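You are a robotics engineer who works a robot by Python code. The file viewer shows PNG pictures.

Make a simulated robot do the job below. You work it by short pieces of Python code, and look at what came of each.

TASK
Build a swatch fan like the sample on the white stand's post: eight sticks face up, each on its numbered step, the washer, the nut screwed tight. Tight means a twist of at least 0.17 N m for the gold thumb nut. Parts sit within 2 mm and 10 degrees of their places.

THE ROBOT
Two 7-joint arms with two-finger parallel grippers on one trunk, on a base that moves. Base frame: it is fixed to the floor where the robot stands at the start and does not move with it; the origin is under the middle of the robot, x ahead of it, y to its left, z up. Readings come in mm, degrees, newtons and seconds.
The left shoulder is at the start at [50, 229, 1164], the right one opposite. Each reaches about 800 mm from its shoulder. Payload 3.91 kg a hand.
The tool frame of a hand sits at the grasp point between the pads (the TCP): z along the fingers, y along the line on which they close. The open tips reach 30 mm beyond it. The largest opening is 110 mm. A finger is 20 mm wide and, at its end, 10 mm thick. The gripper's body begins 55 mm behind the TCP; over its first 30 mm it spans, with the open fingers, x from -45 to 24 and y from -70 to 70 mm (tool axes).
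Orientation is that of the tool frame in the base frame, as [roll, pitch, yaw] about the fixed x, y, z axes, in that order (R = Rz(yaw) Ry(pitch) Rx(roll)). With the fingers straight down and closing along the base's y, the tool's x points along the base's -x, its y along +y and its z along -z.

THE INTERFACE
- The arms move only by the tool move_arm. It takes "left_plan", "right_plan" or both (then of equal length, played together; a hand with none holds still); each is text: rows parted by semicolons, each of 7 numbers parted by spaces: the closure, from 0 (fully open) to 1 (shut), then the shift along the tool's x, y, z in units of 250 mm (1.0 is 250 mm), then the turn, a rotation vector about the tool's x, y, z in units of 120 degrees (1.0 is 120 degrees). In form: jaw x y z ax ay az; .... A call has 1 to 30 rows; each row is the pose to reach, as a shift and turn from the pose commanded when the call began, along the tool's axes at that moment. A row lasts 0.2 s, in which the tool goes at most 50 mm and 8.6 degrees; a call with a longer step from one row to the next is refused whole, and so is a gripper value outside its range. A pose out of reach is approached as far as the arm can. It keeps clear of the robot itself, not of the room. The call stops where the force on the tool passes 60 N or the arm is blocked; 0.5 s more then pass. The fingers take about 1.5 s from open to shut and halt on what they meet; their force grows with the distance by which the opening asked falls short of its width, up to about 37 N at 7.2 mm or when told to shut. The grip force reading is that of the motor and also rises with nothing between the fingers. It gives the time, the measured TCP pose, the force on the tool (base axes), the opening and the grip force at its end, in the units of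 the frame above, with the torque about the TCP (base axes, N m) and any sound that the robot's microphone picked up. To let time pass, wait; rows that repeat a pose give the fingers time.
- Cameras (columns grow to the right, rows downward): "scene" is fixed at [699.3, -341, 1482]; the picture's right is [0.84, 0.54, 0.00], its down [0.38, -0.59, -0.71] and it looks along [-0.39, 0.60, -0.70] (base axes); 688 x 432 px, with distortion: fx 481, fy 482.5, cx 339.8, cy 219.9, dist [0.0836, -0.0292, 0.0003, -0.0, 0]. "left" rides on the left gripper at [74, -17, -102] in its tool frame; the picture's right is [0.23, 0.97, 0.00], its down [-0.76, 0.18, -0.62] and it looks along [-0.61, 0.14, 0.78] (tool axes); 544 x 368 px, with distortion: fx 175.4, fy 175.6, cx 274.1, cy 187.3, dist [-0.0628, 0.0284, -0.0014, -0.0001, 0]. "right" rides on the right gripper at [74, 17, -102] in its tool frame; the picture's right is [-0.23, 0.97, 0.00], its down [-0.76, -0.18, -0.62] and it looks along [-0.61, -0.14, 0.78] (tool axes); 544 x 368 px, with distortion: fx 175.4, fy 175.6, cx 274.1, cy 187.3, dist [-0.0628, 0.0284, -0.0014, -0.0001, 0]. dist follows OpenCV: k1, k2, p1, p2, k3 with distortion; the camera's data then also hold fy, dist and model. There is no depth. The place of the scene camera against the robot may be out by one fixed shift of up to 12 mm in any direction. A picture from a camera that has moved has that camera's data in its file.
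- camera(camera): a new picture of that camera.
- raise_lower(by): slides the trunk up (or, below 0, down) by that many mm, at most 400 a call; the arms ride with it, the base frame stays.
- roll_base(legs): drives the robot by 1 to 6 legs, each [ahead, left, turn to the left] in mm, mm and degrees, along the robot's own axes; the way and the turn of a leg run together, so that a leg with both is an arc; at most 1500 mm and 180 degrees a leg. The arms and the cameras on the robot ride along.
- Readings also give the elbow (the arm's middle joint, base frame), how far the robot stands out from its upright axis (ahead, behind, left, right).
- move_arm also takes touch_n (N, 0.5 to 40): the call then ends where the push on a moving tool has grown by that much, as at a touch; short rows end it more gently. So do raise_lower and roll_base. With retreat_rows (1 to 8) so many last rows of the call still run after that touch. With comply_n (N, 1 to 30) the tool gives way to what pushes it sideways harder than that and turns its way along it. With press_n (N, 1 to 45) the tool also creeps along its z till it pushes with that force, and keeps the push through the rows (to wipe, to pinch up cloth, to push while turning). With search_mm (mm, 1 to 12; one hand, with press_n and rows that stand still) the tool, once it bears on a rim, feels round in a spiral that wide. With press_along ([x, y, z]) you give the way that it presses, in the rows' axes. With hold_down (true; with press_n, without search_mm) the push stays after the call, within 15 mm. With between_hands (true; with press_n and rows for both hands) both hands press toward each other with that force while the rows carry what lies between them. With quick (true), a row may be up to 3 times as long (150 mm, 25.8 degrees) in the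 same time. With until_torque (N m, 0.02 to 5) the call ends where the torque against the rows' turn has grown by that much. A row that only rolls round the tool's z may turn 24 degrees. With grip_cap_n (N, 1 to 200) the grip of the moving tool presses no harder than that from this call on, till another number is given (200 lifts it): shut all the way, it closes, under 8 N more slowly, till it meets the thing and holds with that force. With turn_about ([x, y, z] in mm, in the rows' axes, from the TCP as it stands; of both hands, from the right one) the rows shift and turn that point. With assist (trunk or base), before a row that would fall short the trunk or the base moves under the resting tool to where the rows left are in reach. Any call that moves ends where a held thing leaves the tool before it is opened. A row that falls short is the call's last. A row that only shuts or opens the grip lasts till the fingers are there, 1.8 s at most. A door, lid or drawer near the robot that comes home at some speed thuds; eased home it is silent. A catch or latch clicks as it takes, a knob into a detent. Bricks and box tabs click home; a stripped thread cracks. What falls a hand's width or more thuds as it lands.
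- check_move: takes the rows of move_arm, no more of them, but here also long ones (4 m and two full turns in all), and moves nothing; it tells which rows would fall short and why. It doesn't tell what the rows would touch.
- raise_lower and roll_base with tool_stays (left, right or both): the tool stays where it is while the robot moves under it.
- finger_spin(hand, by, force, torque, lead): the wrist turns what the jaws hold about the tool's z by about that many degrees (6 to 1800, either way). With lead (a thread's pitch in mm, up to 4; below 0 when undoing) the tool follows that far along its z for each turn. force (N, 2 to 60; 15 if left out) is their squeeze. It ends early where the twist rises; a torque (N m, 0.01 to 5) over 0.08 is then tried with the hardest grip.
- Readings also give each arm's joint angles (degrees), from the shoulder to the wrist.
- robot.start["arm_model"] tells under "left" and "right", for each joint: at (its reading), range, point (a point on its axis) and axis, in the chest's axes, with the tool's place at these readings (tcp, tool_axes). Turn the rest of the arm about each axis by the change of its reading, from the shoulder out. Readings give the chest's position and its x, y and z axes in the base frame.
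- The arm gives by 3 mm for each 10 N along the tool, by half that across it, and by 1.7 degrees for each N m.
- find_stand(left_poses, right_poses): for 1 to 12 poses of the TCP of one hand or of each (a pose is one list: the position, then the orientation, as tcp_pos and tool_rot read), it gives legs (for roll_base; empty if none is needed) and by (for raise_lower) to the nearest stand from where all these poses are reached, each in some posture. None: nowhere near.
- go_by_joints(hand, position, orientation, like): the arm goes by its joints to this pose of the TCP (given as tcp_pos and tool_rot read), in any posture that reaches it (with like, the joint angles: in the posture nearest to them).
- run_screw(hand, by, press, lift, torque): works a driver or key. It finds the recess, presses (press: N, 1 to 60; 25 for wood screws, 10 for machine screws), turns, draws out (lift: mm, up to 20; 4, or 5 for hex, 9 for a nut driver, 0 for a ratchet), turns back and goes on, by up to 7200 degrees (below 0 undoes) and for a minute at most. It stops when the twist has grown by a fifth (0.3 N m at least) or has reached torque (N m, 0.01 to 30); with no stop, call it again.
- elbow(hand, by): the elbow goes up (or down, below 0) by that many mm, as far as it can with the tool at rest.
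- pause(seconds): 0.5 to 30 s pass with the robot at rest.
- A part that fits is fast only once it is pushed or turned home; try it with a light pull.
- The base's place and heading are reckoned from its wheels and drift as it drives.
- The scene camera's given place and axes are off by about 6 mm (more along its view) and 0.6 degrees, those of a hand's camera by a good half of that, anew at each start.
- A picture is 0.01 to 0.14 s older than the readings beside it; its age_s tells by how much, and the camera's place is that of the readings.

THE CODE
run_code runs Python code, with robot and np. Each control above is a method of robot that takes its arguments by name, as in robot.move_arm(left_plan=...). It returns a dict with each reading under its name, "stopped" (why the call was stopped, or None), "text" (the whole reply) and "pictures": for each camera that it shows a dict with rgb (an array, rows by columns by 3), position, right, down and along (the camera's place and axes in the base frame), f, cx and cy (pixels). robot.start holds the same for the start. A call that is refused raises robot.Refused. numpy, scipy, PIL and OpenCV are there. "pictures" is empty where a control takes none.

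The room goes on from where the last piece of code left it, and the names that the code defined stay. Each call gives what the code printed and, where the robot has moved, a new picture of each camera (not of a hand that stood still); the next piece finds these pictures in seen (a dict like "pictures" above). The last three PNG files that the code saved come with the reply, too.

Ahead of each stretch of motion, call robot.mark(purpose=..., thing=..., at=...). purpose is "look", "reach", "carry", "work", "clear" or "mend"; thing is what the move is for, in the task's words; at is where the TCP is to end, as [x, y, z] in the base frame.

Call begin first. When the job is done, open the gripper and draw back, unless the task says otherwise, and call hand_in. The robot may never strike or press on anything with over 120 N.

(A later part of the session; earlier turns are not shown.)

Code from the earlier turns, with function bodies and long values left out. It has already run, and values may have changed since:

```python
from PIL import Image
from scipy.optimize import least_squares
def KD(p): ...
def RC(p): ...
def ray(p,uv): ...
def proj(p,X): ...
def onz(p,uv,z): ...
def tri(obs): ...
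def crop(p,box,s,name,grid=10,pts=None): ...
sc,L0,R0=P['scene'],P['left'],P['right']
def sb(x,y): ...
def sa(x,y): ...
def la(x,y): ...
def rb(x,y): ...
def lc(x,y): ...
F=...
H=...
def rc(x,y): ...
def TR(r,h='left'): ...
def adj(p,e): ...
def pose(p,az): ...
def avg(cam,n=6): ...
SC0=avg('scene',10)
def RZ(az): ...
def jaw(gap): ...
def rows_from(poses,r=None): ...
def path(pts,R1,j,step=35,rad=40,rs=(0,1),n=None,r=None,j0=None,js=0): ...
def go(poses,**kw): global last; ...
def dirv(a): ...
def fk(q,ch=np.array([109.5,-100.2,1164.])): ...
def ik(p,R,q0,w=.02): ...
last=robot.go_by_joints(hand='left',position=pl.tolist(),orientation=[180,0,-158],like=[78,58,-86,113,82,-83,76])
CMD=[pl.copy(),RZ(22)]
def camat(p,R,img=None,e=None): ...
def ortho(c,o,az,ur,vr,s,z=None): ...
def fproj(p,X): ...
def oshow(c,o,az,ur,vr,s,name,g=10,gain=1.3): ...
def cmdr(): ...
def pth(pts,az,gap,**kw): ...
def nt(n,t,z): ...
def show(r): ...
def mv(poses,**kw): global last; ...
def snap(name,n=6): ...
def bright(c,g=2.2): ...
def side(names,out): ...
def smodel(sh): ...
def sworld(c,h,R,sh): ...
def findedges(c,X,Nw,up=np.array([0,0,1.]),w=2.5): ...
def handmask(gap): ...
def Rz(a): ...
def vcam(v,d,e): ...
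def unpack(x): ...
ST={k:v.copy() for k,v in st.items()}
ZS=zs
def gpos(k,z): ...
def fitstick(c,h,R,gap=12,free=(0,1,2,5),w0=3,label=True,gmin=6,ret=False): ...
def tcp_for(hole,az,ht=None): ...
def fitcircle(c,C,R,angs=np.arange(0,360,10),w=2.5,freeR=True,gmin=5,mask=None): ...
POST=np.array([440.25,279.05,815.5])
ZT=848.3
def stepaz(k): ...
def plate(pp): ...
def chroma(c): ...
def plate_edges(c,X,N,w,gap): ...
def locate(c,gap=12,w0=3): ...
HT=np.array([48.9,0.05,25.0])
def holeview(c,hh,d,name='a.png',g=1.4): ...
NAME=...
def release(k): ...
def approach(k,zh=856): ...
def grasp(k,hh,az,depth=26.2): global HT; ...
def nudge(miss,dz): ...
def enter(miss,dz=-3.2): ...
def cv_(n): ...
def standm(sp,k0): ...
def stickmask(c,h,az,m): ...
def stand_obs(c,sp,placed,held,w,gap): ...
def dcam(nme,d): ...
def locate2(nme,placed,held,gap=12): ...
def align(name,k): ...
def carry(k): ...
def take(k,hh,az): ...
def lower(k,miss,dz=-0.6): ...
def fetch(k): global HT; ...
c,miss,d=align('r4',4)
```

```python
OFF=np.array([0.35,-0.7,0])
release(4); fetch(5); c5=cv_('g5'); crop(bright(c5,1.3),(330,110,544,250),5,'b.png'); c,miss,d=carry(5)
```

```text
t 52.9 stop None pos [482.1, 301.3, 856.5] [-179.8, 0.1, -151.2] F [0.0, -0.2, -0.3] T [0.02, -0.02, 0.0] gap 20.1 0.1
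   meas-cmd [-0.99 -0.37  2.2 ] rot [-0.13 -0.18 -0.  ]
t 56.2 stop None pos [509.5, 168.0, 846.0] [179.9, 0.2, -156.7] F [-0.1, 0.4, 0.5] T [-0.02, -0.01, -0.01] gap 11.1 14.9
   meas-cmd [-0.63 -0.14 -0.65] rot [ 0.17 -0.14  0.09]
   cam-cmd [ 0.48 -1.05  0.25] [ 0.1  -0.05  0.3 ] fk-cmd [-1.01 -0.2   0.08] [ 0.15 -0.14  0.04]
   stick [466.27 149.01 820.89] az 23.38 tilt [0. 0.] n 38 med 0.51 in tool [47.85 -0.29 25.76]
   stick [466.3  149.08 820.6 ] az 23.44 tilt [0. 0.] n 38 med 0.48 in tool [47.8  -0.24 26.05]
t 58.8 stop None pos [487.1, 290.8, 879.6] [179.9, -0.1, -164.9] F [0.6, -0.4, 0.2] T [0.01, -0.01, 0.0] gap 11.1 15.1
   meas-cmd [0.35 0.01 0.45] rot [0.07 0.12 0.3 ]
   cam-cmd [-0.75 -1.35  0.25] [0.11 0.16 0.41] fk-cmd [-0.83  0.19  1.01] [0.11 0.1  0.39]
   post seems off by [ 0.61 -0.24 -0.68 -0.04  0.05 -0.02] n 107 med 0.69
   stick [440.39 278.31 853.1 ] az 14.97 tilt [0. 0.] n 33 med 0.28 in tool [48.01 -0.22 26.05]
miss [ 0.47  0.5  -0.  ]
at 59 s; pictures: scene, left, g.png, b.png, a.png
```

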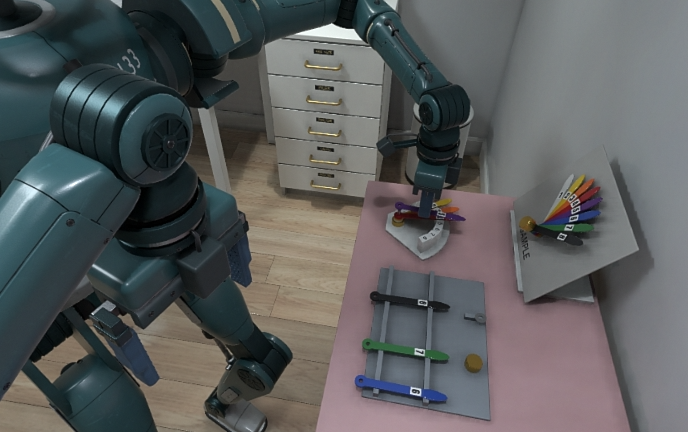

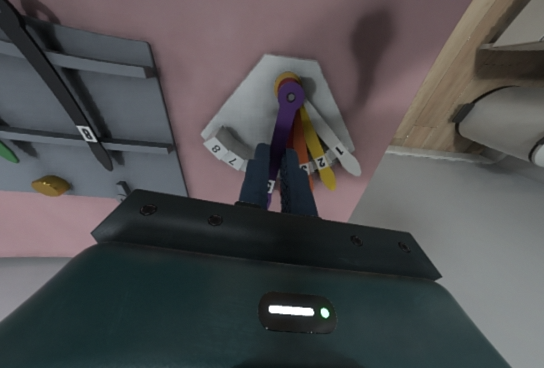

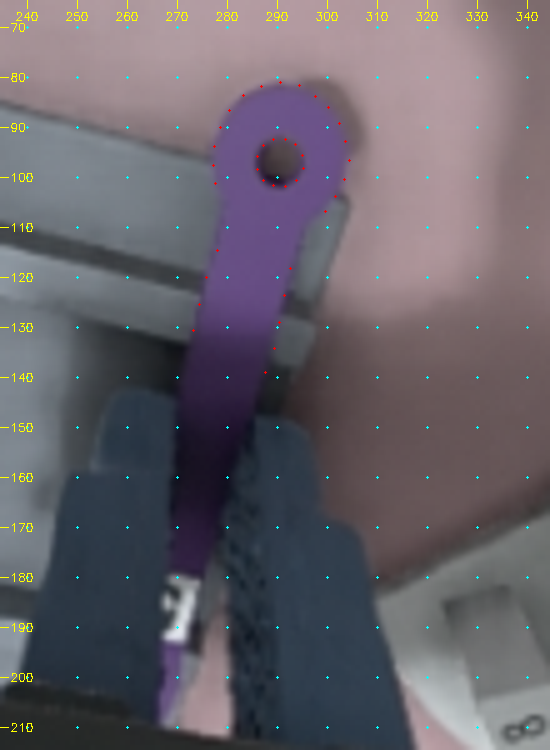

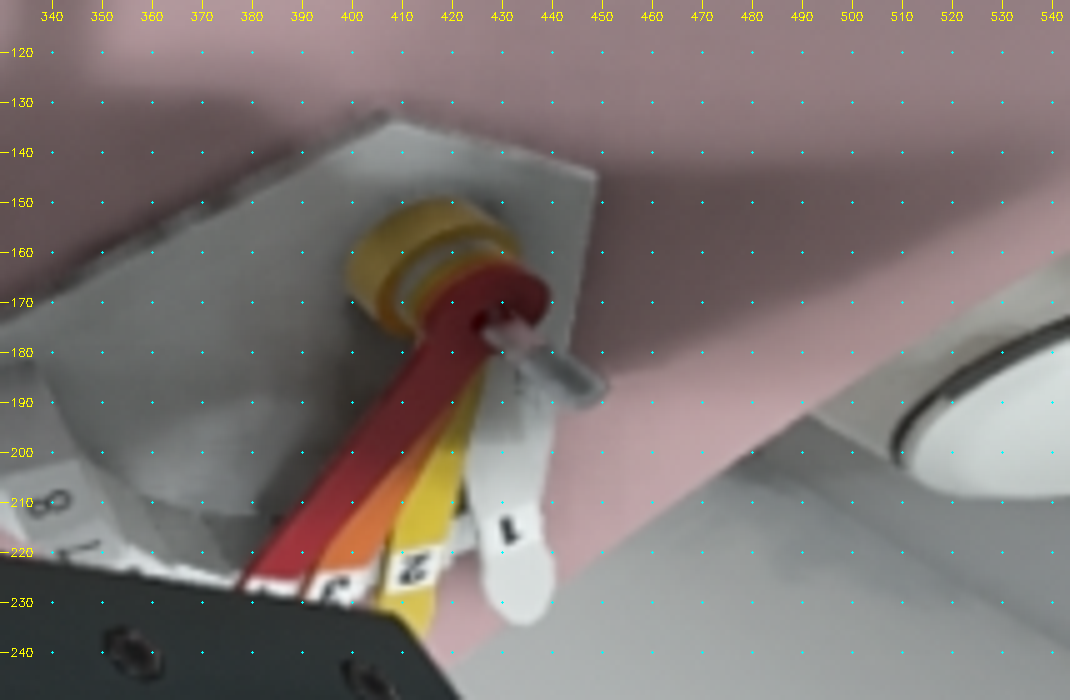

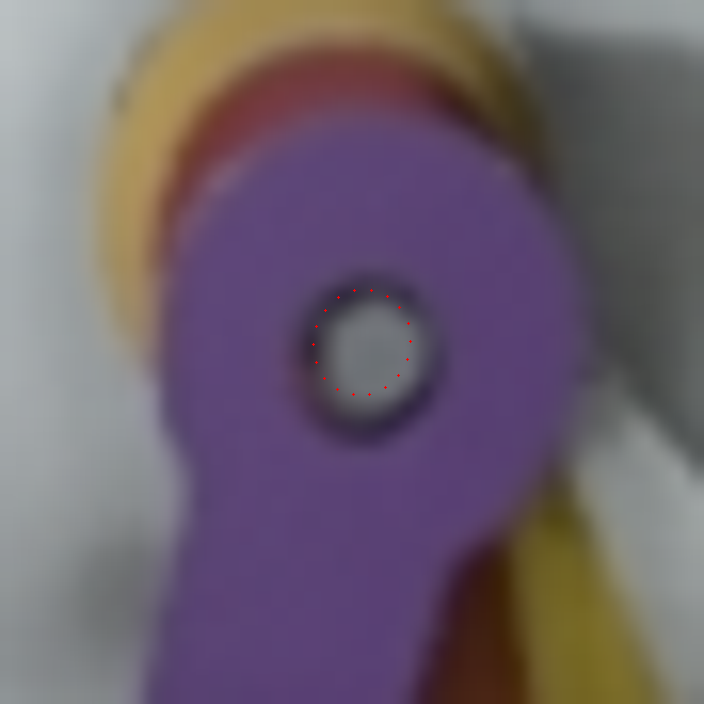

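```python
lower(5,np.array([.65,.75,0]),dz=-1.0); c,miss,d=align('r5',5)
crop(bright(c,1.3),(200,20,380,220),4,'a.png')
```

```text
t 60.9 stop None pos [487.3, 292.5, 857.2] [179.9, -0.1, -164.9] F [-0.4, 1.0, 0.4] T [0.0, -0.01, 0.01] gap 11.1 15.5
   meas-cmd [-0.1   0.96  0.3 ] rot [0.07 0.12 0.3 ]
   cam-cmd [0.9 0.3 0.5] [0.12 0.11 0.48] fk-cmd [-1.    0.04  0.46] [0.12 0.17 0.32]
   post seems off by [ 0.42 -0.06 -0.62 -0.03  0.05  0.05] n 106 med 0.64
   stick [441.02 278.99 830.85] az 15.07 tilt [0. 0.] n 30 med 0.56 in tool [48.05 -0.28 26.05]
miss [-0.35 -0.   -0.  ]
at 61 s; pictures: scene, left, a.png
```

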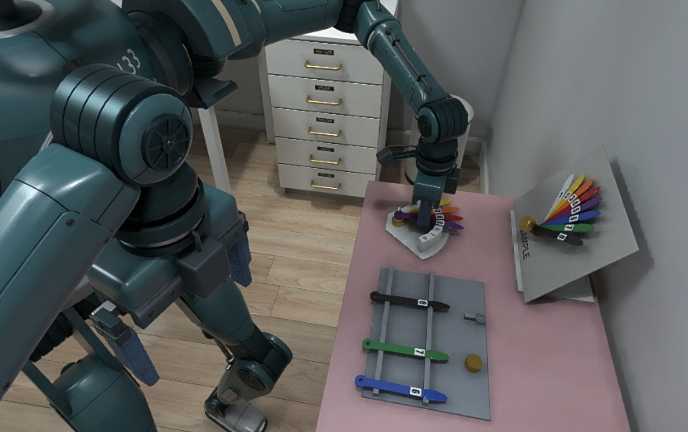

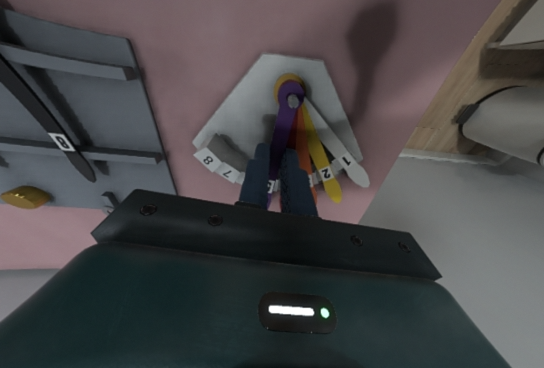

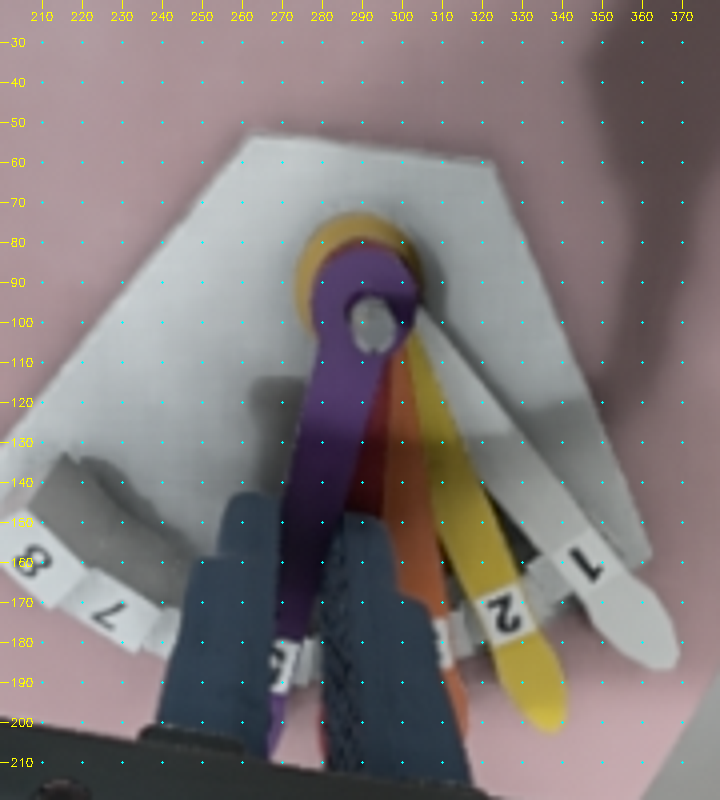

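```python
OFF=np.array([0.55,-0.15,0])
release(5); fetch(6); c,miss,d=carry(6)
```

```text
t 61.4 stop None pos [487.4, 292.4, 857.2] [179.8, -0.1, -165.5] F [0.1, 0.5, 0.3] T [-0.01, -0.04, -0.03] gap 20.0 0.0
   meas-cmd [-0.    0.86  0.3 ] rot [ 0.17  0.15 -0.3 ]
t 66.3 stop None pos [591.2, -26.2, 845.1] [179.9, -0.1, -158.7] F [0.6, 0.8, 0.2] T [0.0, -0.02, -0.02] gap 11.3 15.6
   meas-cmd [ 0.48 -0.1  -1.55] rot [0.06 0.13 0.15]
   cam-cmd [ 1.26 -1.35 -0.25] [0.01 0.19 0.43] fk-cmd [ 0.86  0.29 -0.06] [0.08 0.22 0.18]
   stick [545.63 -43.69 820.35] az 20.58 tilt [0. 0.] n 38 med 0.33 in tool [48.4  -0.14 26.3 ]
   stick [545.64 -43.67 820.33] az 20.68 tilt [0. 0.] n 38 med 0.32 in tool [48.38 -0.13 26.32]
t 70.4 stop None pos [489.6, 280.1, 877.5] [-179.9, 0.0, -179.3] F [-0.1, 0.2, -0.8] T [-0.03, 0.01, -0.01] gap 11.3 14.9
   meas-cmd [ 0.42  0.4  -1.92] rot [-0.1 -0.  -0.1]
   cam-cmd [-0.02  0.23  0.38] [-0.01  0.15  0.27] fk-cmd [ 0.01  1.01 -0.62] [0.02 0.09 0.08]
   post seems off by [ 0.65 -1.19 -0.49 -0.04  0.05 -0.37] n 90 med 0.67
   stick [440.87 278.99 853.1 ] az 0.70 tilt [0. 0.] n 37 med 0.31 in tool [48.31 -0.04 26.32]
miss [ 0.02 -1.13 -0.  ]
at 70 s; pictures: scene, left, g.png, a.png
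```

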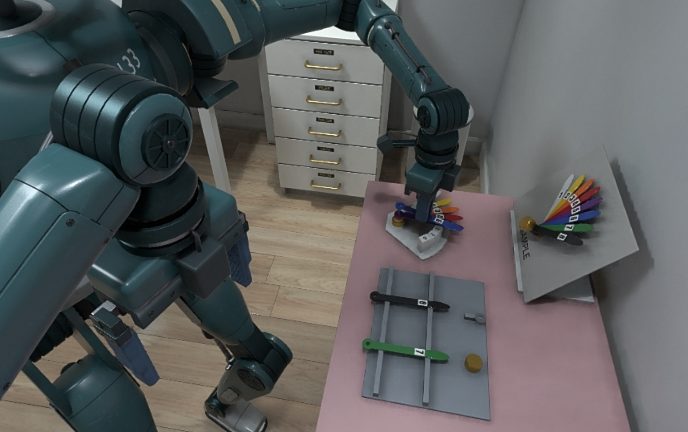

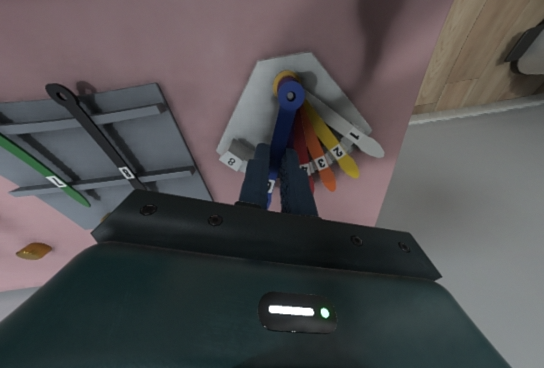

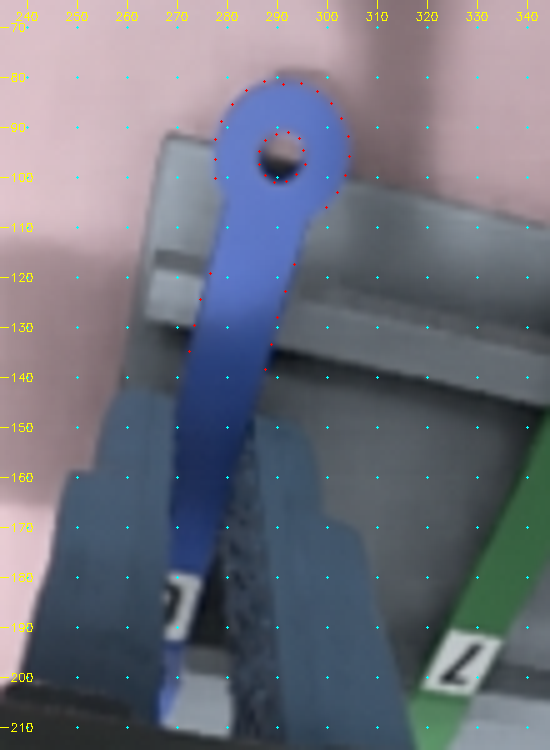

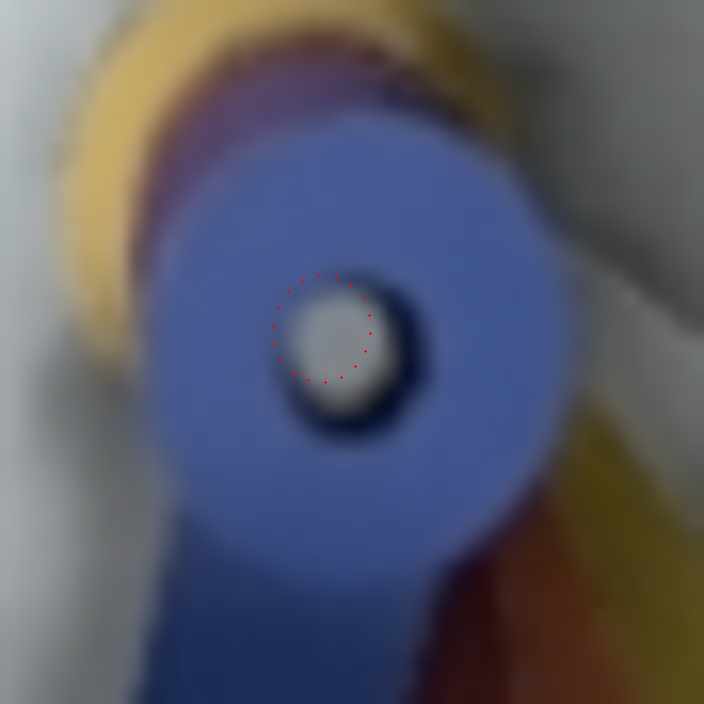

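```python
lower(6,np.array([.2,-.55,0]),dz=-1.0); c,miss,d=align('r6',6)
crop(bright(c,1.3),(200,20,400,220),4,'a.png')
```

```text
t 72.3 stop None pos [489.2, 279.8, 861.7] [-179.9, -0.1, -179.2] F [0.3, 0.2, 0.6] T [0.02, -0.01, 0.02] gap 11.3 15.2
   meas-cmd [-0.18  0.65  1.8 ] rot [-0.1  0.1  0. ]
   cam-cmd [ 0.88 -0.22  0.6 ] [0.05 0.11 0.29] fk-cmd [ 0.05  0.33 -0.09] [ 0.03  0.11 -0.01]
   post seems off by [ 0.46 -0.73 -0.78 -0.02  0.07 -0.15] n 92 med 0.74
   stick [441.03 278.41 833.58] az 0.89 tilt [0. 0.] n 29 med 0.39 in tool [48.35 -0.07 26.32]
miss [-0.32 -0.09 -0.  ]
at 72 s; pictures: scene, left, a.png
```

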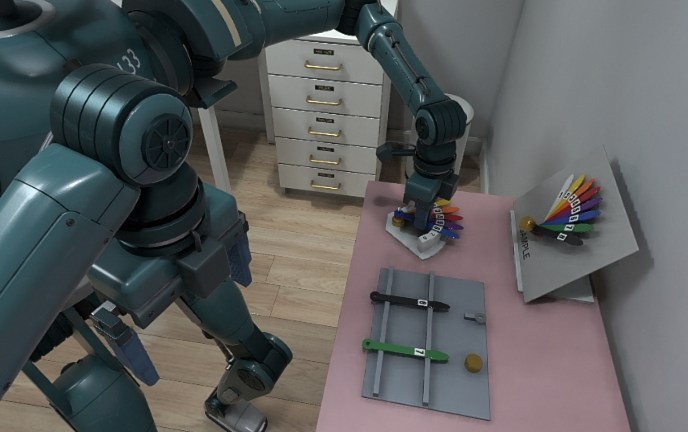

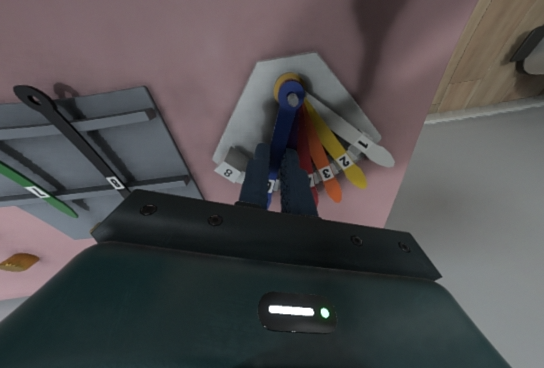

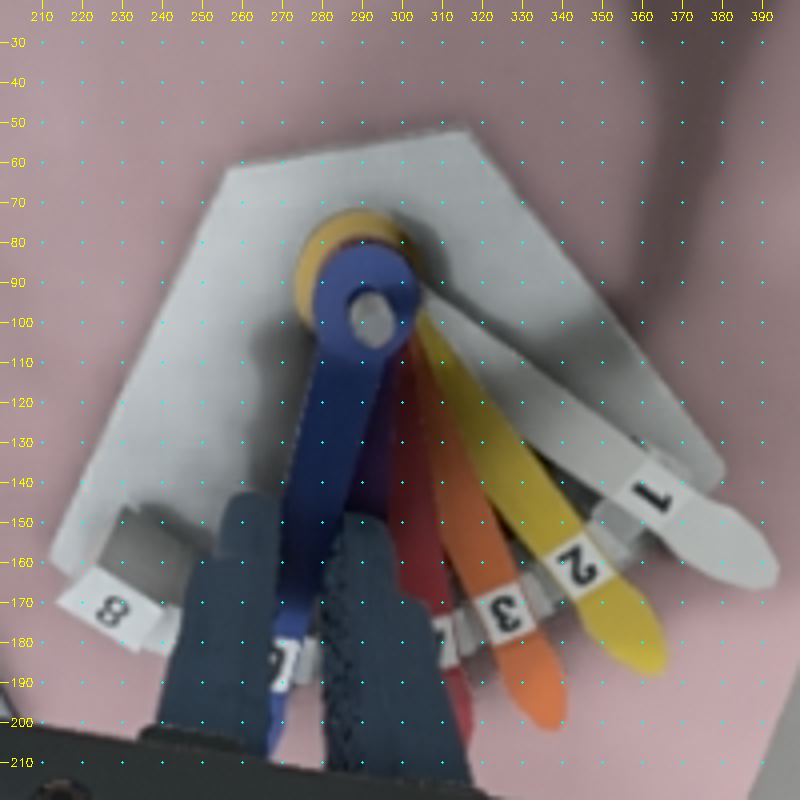

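```python
OFF=np.array([0.6,-0.6,0])
release(6); fetch(7); c,miss,d=carry(7)
```

```text
t 72.9 stop None pos [489.2, 279.8, 861.5] [-179.9, -0.1, -179.2] F [0.6, -0.5, 0.0] T [0.0, 0.02, -0.01] gap 20.4 0.0
   meas-cmd [-0.18  0.65  1.6 ] rot [-0.1  0.1  0. ]
t 77.1 stop None pos [569.3, 30.9, 846.9] [-179.8, -0.1, -157.4] F [0.3, 0.4, -0.8] T [-0.02, 0.02, 0.02] gap 11.2 15.4
   meas-cmd [-0.57 -0.    0.25] rot [-0.22  0.02  0.01]
   cam-cmd [ 1.22 -0.48  0.35] [-0.26  0.09  0.19] fk-cmd [ 0.64  0.37 -0.51] [-0.13  0.12  0.01]
   stick [525.94  12.66 820.21] az 22.28 tilt [0. 0.] n 36 med 0.42 in tool [47.56  0.04 26.44]
   stick [525.93  12.64 820.25] az 22.32 tilt [0. 0.] n 37 med 0.45 in tool [47.58  0.02 26.4 ]
t 80.5 stop None pos [486.0, 267.5, 880.6] [179.9, -0.4, 166.8] F [-1.0, 0.0, -0.2] T [0.05, -0.03, 0.0] gap 11.2 15.5
   meas-cmd [-1.17 -0.07  1.1 ] rot [ 0.19  0.37 -0.  ]
   cam-cmd [ 0.56 -0.81  0.5 ] [0.2  0.41 0.31] fk-cmd [ 0.68  0.28 -0.13] [0.26 0.28 0.18]
   post seems off by [ 1.04 -0.18  0.29  0.01  0.02 -0.  ] n 86 med 0.58
   stick [440.81 278.43 853.1 ] az -13.21 tilt [0. 0.] n 34 med 0.45 in tool [47.61 -0.01 26.4 ]
miss [ 0.47  0.44 -0.  ]
at 81 s; pictures: scene, left, g.png, a.png
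```

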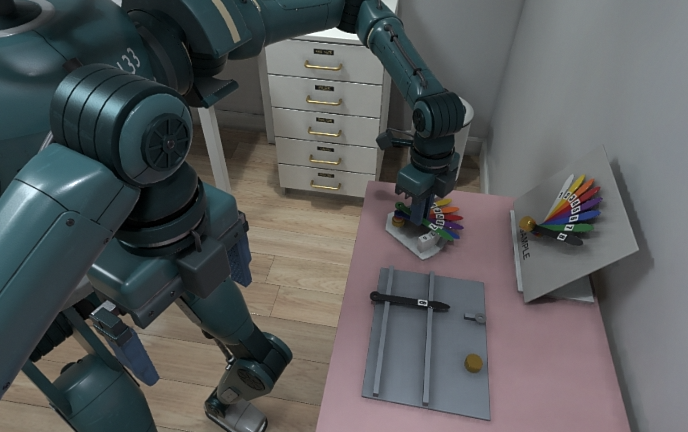

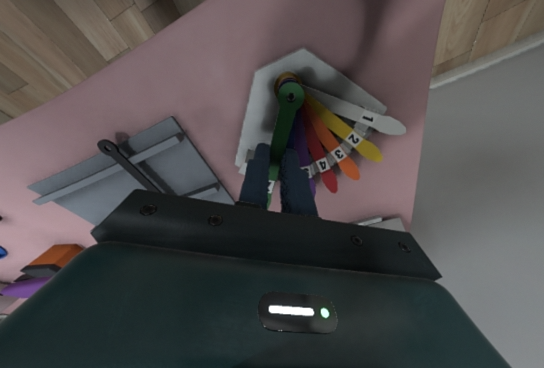

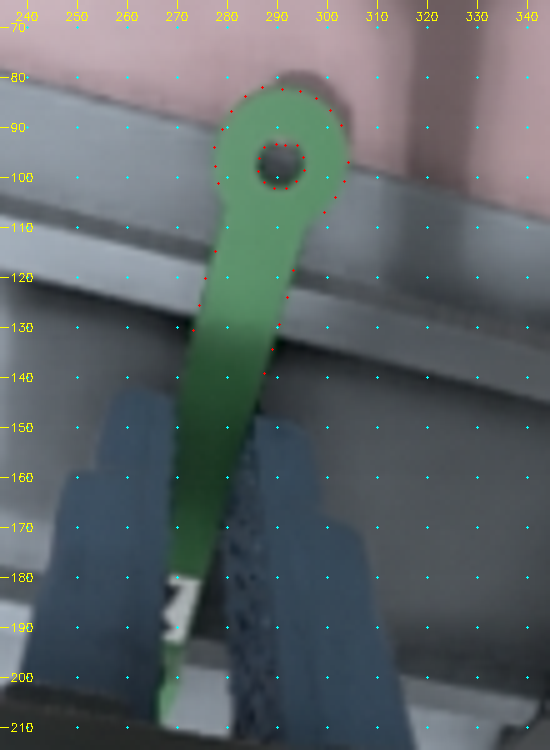

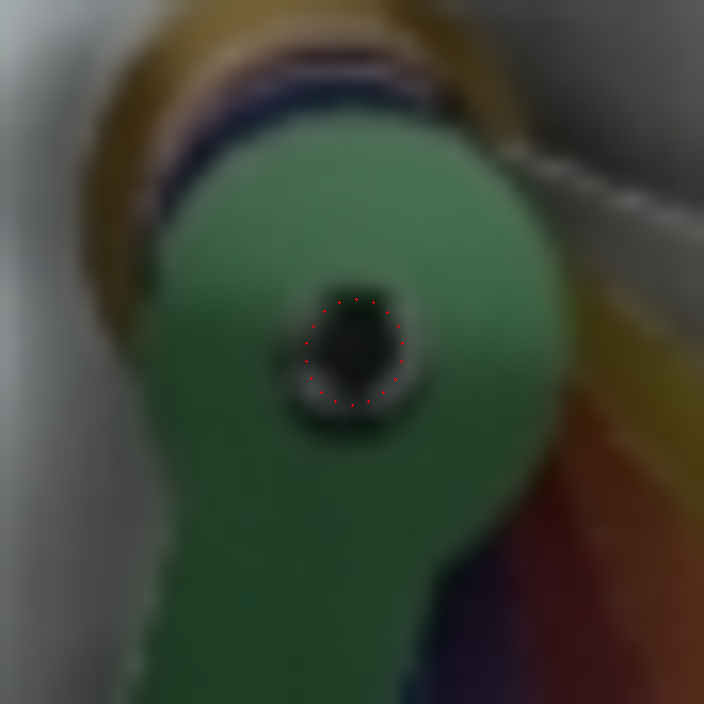

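```python
lower(7,np.array([.2,.35,0]),dz=-0.5); c,miss,d=align('r7',7)
crop(bright(c,1.4),(220,20,430,220),4,'a.png')
```

```text
t 82.4 stop None pos [485.5, 267.4, 864.1] [-179.8, 0.1, 166.7] F [-1.0, 0.3, 0.1] T [0.0, 0.01, 0.01] gap 11.2 15.0
   meas-cmd [-1.87 -0.52  0.7 ] rot [-0.22 -0.05 -0.1 ]
   cam-cmd [0.66 0.44 0.4 ] [-0.18  0.12  0.16] fk-cmd [ 0.81 -0.4   0.1 ] [-0.23 -0.05 -0.04]
   post seems off by [ 0.61  0.4   0.47  0.01  0.01 -0.04] n 87 med 0.61
   stick [441.38 279.07 837.  ] az -13.82 tilt [0. 0.] n 31 med 0.72 in tool [47.32  0.36 26.4 ]
miss [-0.52  0.38 -0.  ]
at 82 s; pictures: scene, left, a.png
```

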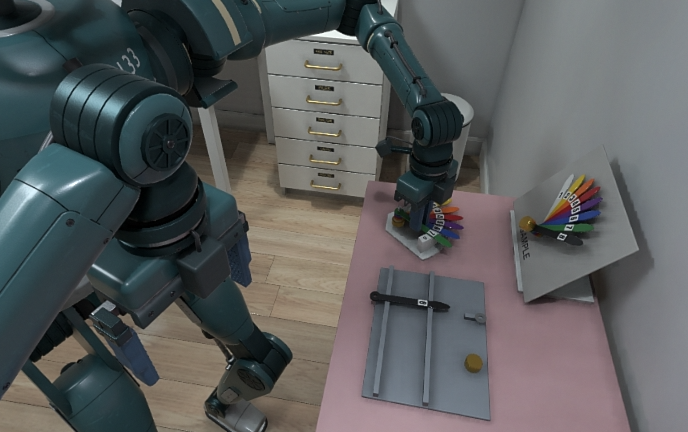

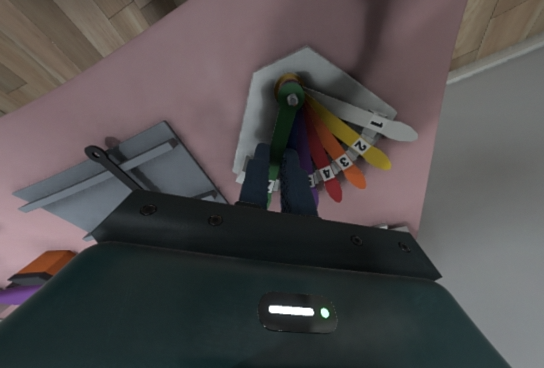

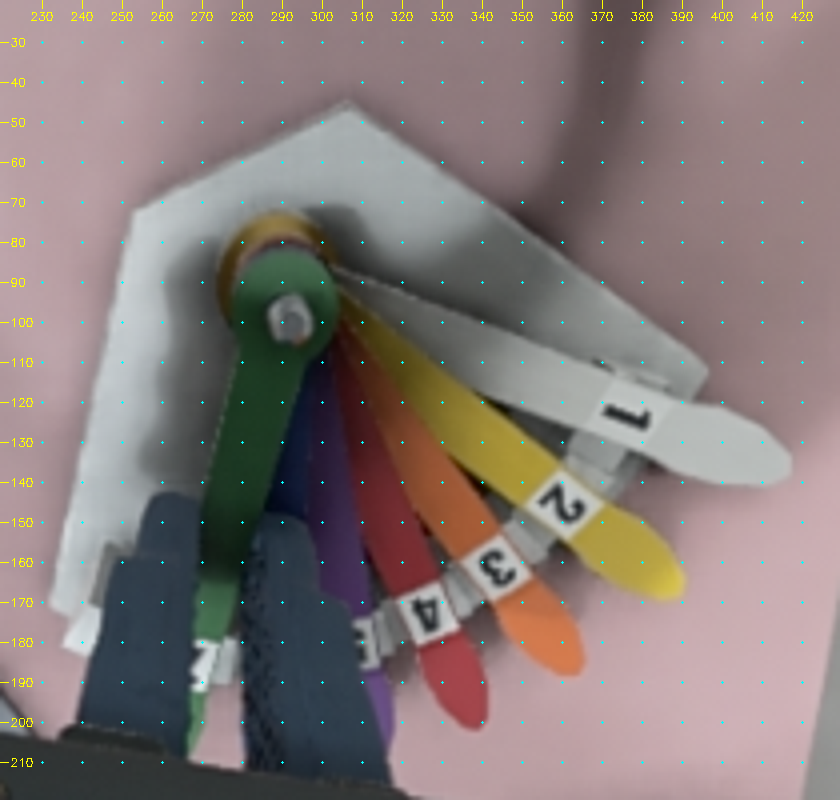

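```python
OFF=np.array([0.6,-0.2,0])
release(7); fetch(8); c,miss,d=carry(8)
holeview(c,CMD[0]+CMD[1]@HT,d,g=3)
```

```text
t 83.0 stop None pos [485.6, 267.5, 863.9] [-179.8, 0.1, 166.7] F [0.1, -0.7, 0.2] T [0.01, 0.0, 0.02] gap 20.2 0.1
   meas-cmd [-1.77 -0.42  0.5 ] rot [-0.22 -0.05 -0.1 ]
t 86.5 stop None pos [536.0, 115.0, 847.9] [180.0, -0.2, -157.8] F [0.4, -0.1, 0.7] T [0.01, 0.01, -0.01] gap 11.1 16.4
   meas-cmd [-0.42  1.3   1.25] rot [-0.08  0.19 -0.18]
   cam-cmd [0.94 1.2  0.15] [-0.09  0.01  0.07] fk-cmd [ 1.2   0.53 -0.1 ] [-0.11  0.08 -0.15]
   stick [491.3   95.12 820.04] az 21.89 tilt [0. 0.] n 34 med 0.43 in tool [48.8  -0.01 26.61]
   stick [491.27  95.08 820.17] az 21.91 tilt [0. 0.] n 33 med 0.41 in tool [48.84 -0.03 26.48]
t 89.5 stop None pos [484.4, 256.2, 880.9] [179.8, -0.2, 153.1] F [-0.5, -0.4, -0.1] T [0.03, 0.01, 0.01] gap 11.1 14.9
   meas-cmd [ 0.1  -0.35  1.32] rot [0.27 0.09 0.3 ]
   cam-cmd [ 0.18 -1.16  1.62] [0.33 0.05 0.41] fk-cmd [ 0.73 -0.24  0.69] [0.28 0.04 0.18]
   post seems off by [ 0.69 -0.13  0.98  0.03 -0.05 -0.05] n 77 med 0.39
   stick [439.43 278.76 853.1 ] az -25.46 tilt [0. 0.] n 27 med 0.62 in tool [50.06 -0.76 26.48]
miss [ 1.51  0.17 -0.  ]
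at 90 s; pictures: scene, left, g.png, a.png
```

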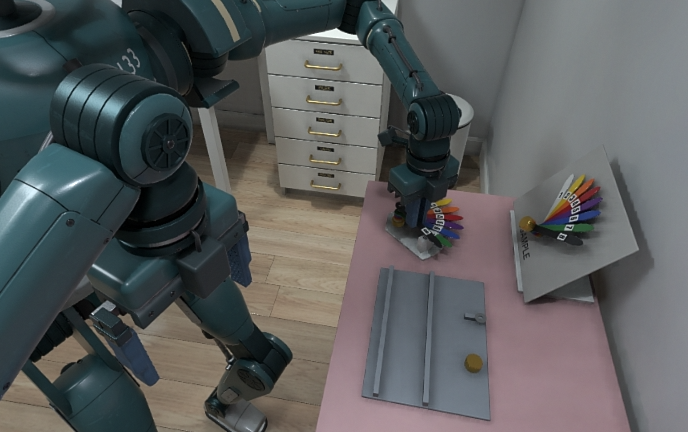

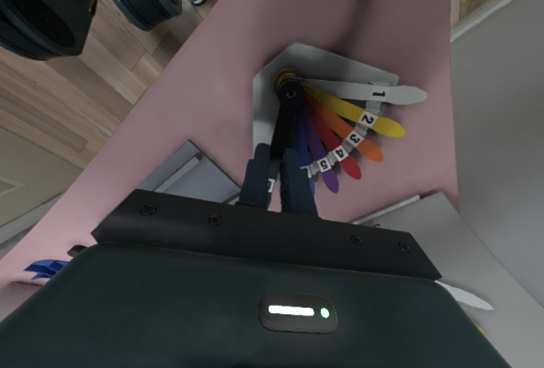

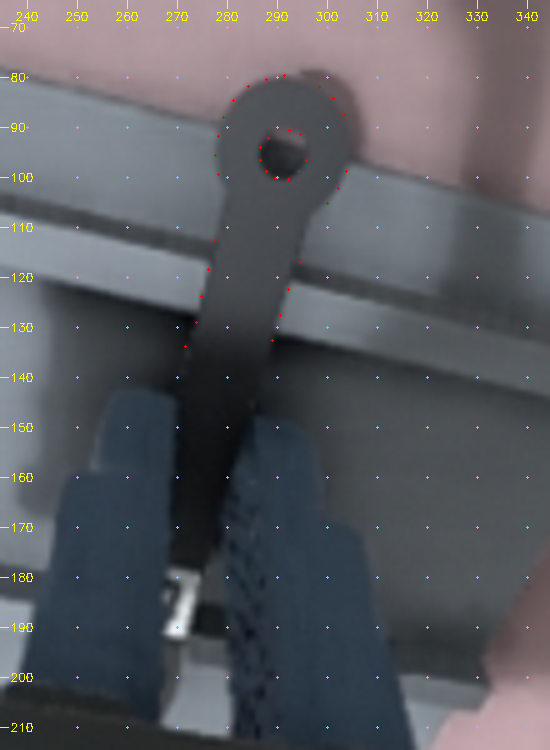

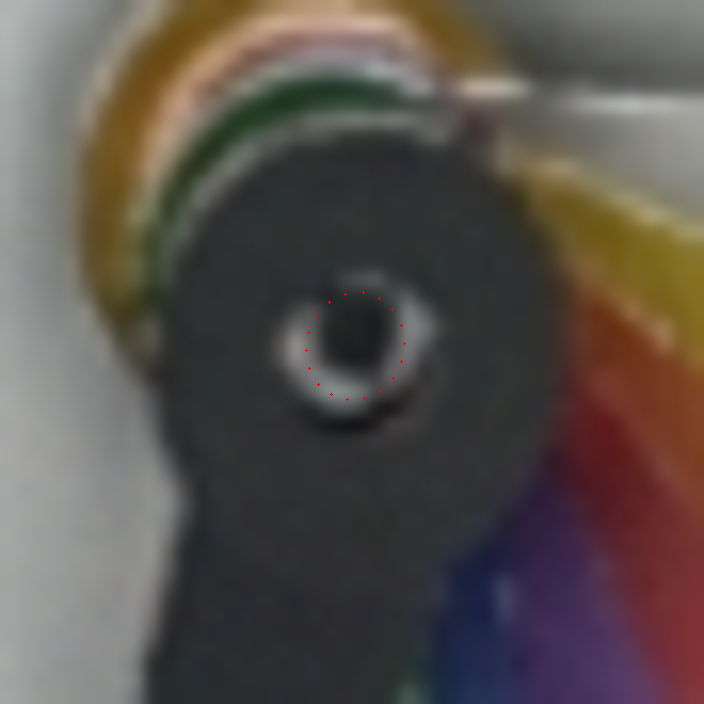

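```python
lower(8,np.array([-.05,.15,0]),dz=-0.3); c=snap('r8'); d=locate2('r8',7,HT)
crop(bright(c,1.8),(230,30,440,220),5,'a.png')
# washer and nut from the pictures already taken
Wg=np.array([648,147,815.]); Ng=np.array([672,74,816.])
for i,n in enumerate(['l','q4','r4']): oshow(cv_(n),Wg,22,(-30,25),(-25,25),8,'t%d.png'%i,g=5,gain=1.8)
side(['t0.png','t1.png','t2.png'],'b.png')
for i,n in enumerate(['q5','r5']): oshow(cv_(n),Ng,22,(-30,30),(-25,45),8,'t%d.png'%i,g=5,gain=1.8)
side(['t0.png','t1.png'],'c.png'); Image.open('b.png').save('b2.png'); Image.open('a.png').save('a2.png')
```

```text
t 91.1 stop None pos [482.5, 256.6, 866.9] [179.7, -0.2, 153.1] F [-0.2, 0.0, 0.3] T [-0.01, -0.01, 0.0] gap 11.1 16.0
   meas-cmd [-1.75 -0.1   0.3 ] rot [0.36 0.04 0.3 ]
   cam-cmd [ 1.93 -1.61  1.2 ] [0.36 0.18 0.49] fk-cmd [ 0.39  0.91 -0.31] [0.42 0.09 0.32]
   post seems off by [ 0.81 -0.07  1.17  0.01 -0.04  0.01] n 71 med 0.51
at 91 s; pictures: scene, left, c.png, b2.png, a2.png
```

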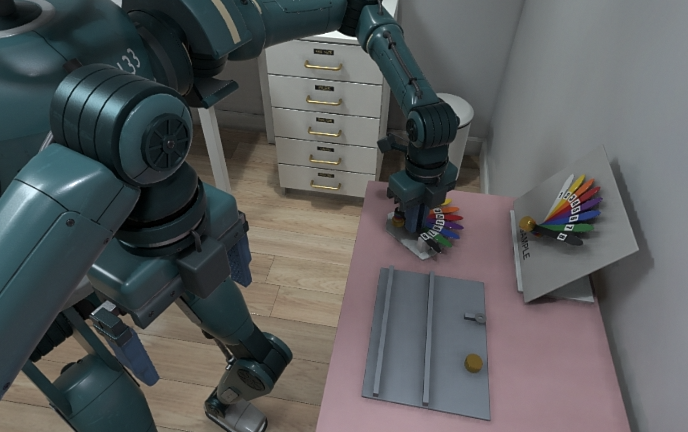

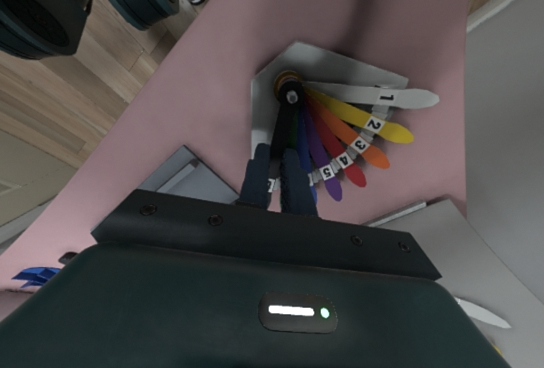

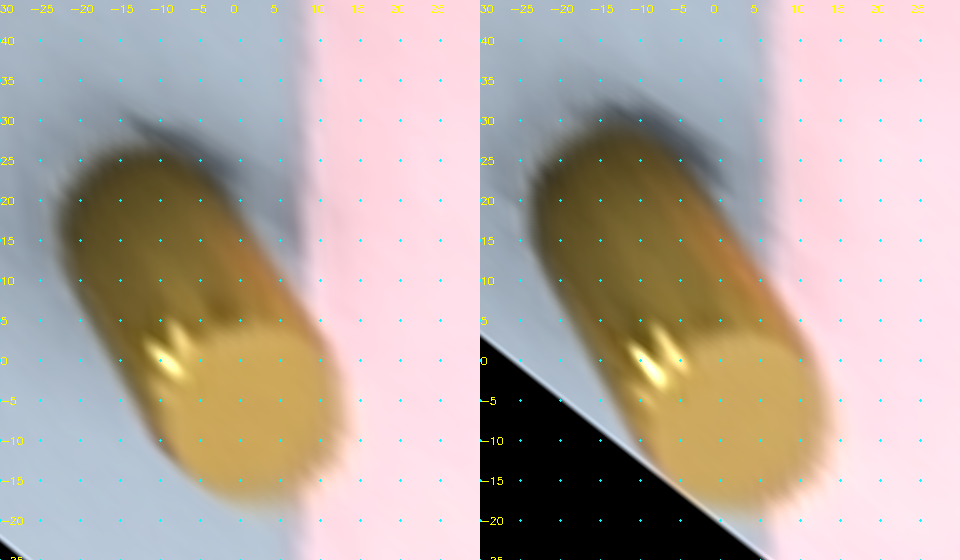

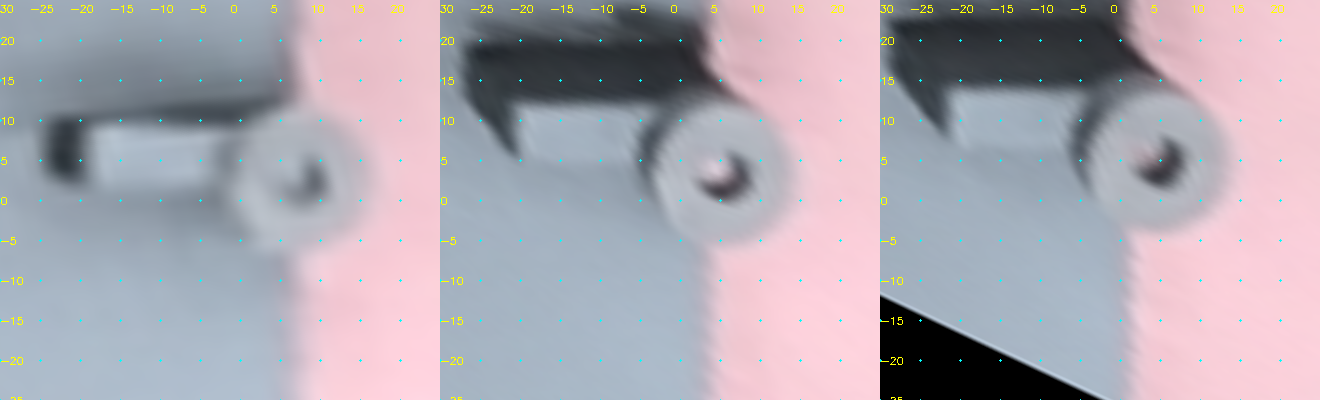

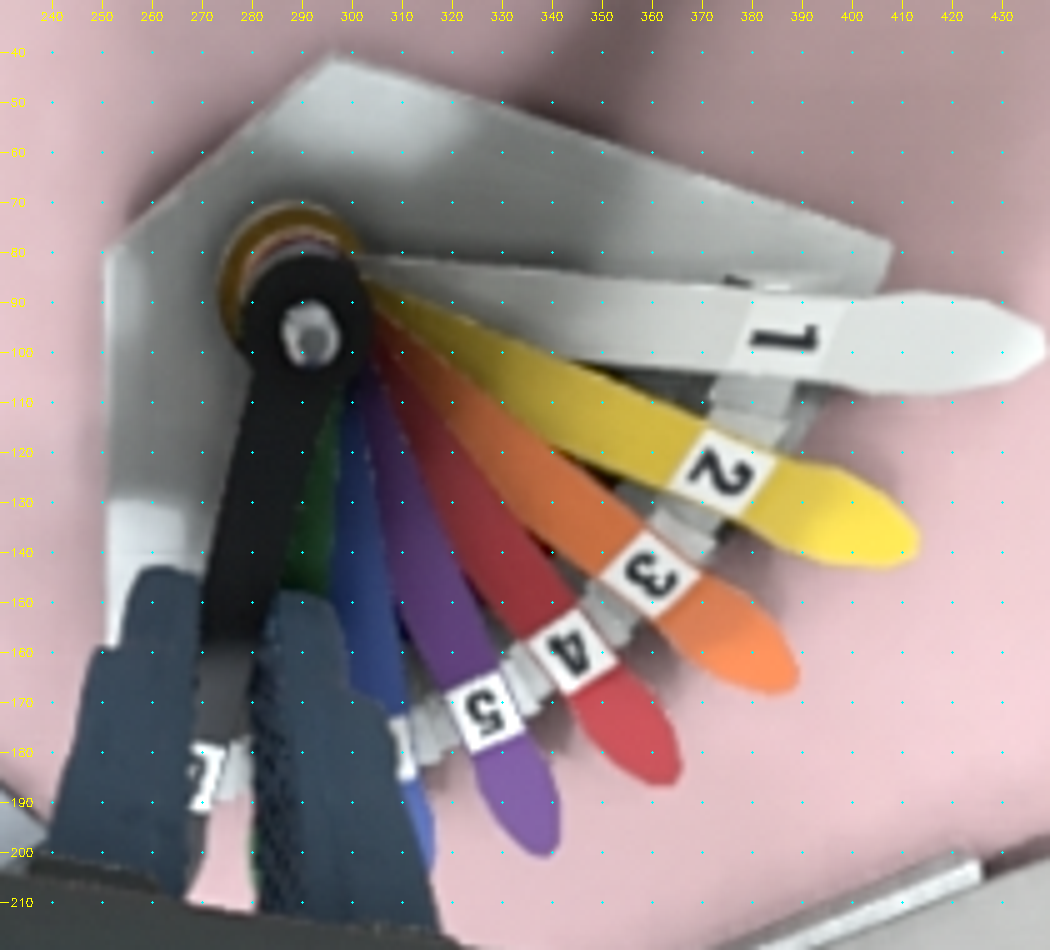

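```python
pts3=[];pts2=[]
for k in ST: pts3.append(np.r_[ST[k][:2],ZS-.7]);pts2.append(H[k][0])
for k,uv in {6:sa(455,849),3:sa(455,715),7:sa(477,612),5:sa(494,138),2:sa(494,233),8:sa(495,315),4:sa(475,402)}.items(): pts3.append(np.r_[ST[k][:2],ZS]+77.6*dirv(ST[k][2]));pts2.append(uv)
for k in range(1,9): pts3.append(POST+78.8*dirv(stepaz(k)+.3)+[0,0,3*(k-1)]);pts2.append(F['n%d'%k][0])
pts3.append([POST[0],POST[1],ZT]);pts2.append((399,206.2))
s=least_squares(lambda e:np.r_[(fproj(adj(sc,e),np.array(pts3))-pts2).ravel()/.25,e/[7,7,9,.5,.5,.5]],np.zeros(6)); ES=s.x; print(ES,np.abs(s.fun).max()); sc2=adj(SC0,ES)
ob=[(cv_(n),fproj(cv_(n),Wg+u*dirv(22)+v*dirv(112))[0]) for n,u,v in(('l',7.5,2.2),('q4',5.6,3.3),('r4',5.2,4.9))]+[(sc2,(480.2,317.0))]
WA,e_=tri(ob); print(WA,e_)
ob=[(cv_(n),fproj(cv_(n),Ng+u*dirv(22)+v*dirv(112))[0]) for n,u,v in(('q5',2.2,-7),('r5',2.5,-7.6))]+[(sc2,(474.2,360.8))]
NU,e_=tri(ob); print(NU,e_)
print(fitcircle(sc2,WA,9,w=1.2),fitcircle(sc2,NU,11.5,np.arange(-20,200,10),w=1.2))
oshow(sc2,WA,22,(-30,25),(-25,25),8,'t0.png',g=5,gain=1.8);oshow(sc2,NU,22,(-30,25),(-25,25),8,'t1.png',g=5,gain=1.8);side(['t0.png','t1.png'],'a.png')
crop(bright(cv_('q1b'),1.3),(10,175,110,255),8,'b.png');crop(bright(cv_('p1'),1.3),(60,165,140,245),8,'c.png')
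```

```text
[-8.41  3.68 14.65 -0.44  0.98  0.02] 1.961440620607153
[652.41 152.4  815.12] [1.4, 0.5, 1.1, 0.7]
[671.03  72.68 819.66] [0.1, 0.2, 0.3]
(array([652.27, 152.6 ,   9.1 ]), 34, 0.31) (array([670.78,  72.2 ,  12.29]), 22, 0.51)
at 91 s; pictures: a.png, b.png, c.png
```

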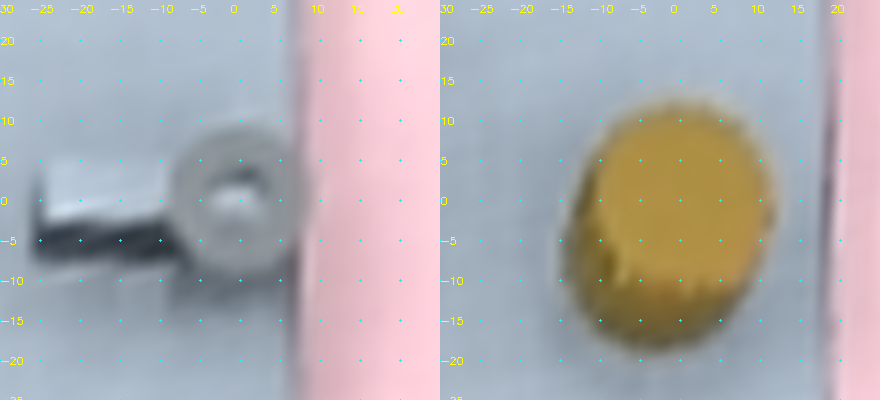

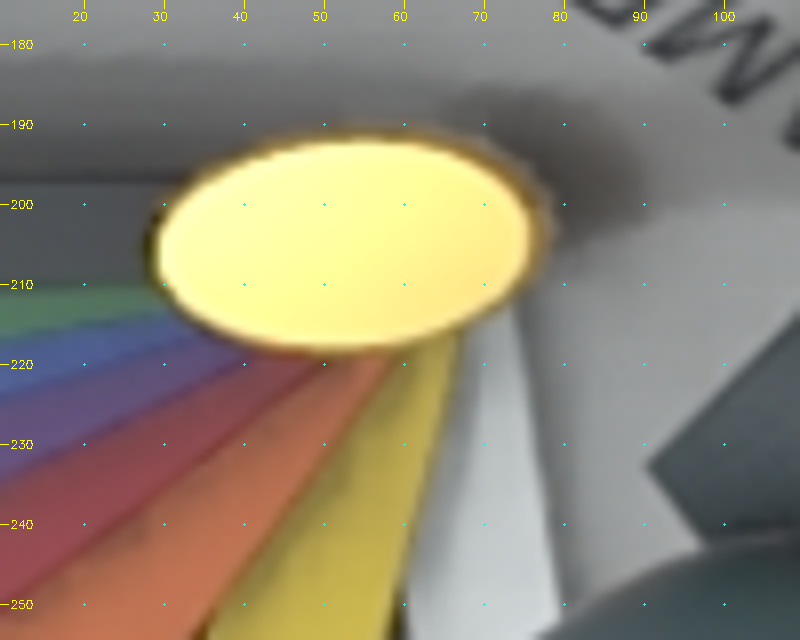

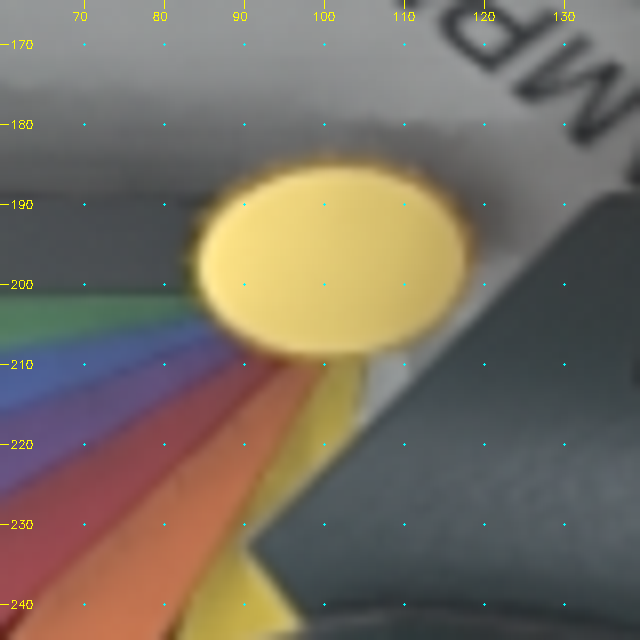

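```python
release(8)
g=np.r_[WA[:2],853]; robot.mark(purpose='reach',thing='the washer',at=[WA[0],WA[1],841.5])
rows=pth([[CMD[0][0],CMD[0][1],900],[g[0],g[1],890],g+[0,0,2]],22,28,step=32,rad=22,rs=(.12,.88))+[(jaw(28),g,RZ(22))]
mv(rows); c=snap('hw',8)
m=handmask(28); print(fitcircle(c,WA,9,mask=None),fitcircle(c,WA,3.1,w=1.5))
crop(bright(c,2),(235,115,325,195),10,'a.png',pts=fproj(c,np.array([WA+9*dirv(a) for a in range(0,360,20)])))
oshow(c,WA,22,(-25,25),(-25,25),14,'b.png',g=5,gain=2.5)
s_=avg('scene'); crop(s_,(370,175,480,280),8,'c.png')
```

```text
t 91.7 stop None pos [482.4, 256.7, 866.8] [180.0, 0.1, 153.0] F [0.0, 0.0, 1.0] T [0.02, 0.03, 0.01] gap 20.2 0.0
   meas-cmd [-1.85 -0.    0.2 ] rot [-0.05 -0.09  0.2 ]
t 94.8 stop None pos [652.5, 153.5, 853.4] [179.9, -0.1, -158.1] F [0.2, -0.9, 0.0] T [0.0, 0.01, 0.0] gap 27.9 0.0
   meas-cmd [0.09 1.1  0.4 ] rot [ 0.06  0.13 -0.1 ]
   cam-cmd [1.43 0.19 0.2 ] [0.05 0.16 0.15] fk-cmd [-0.18  0.56  1.35] [0.09 0.2  0.01]
(array([652.95, 151.1 ,   9.1 ]), 36, 0.22) (array([652.95, 151.22,   3.1 ]), 36, 0.11)
at 95 s; pictures: scene, left, a.png, b.png, c.png
```

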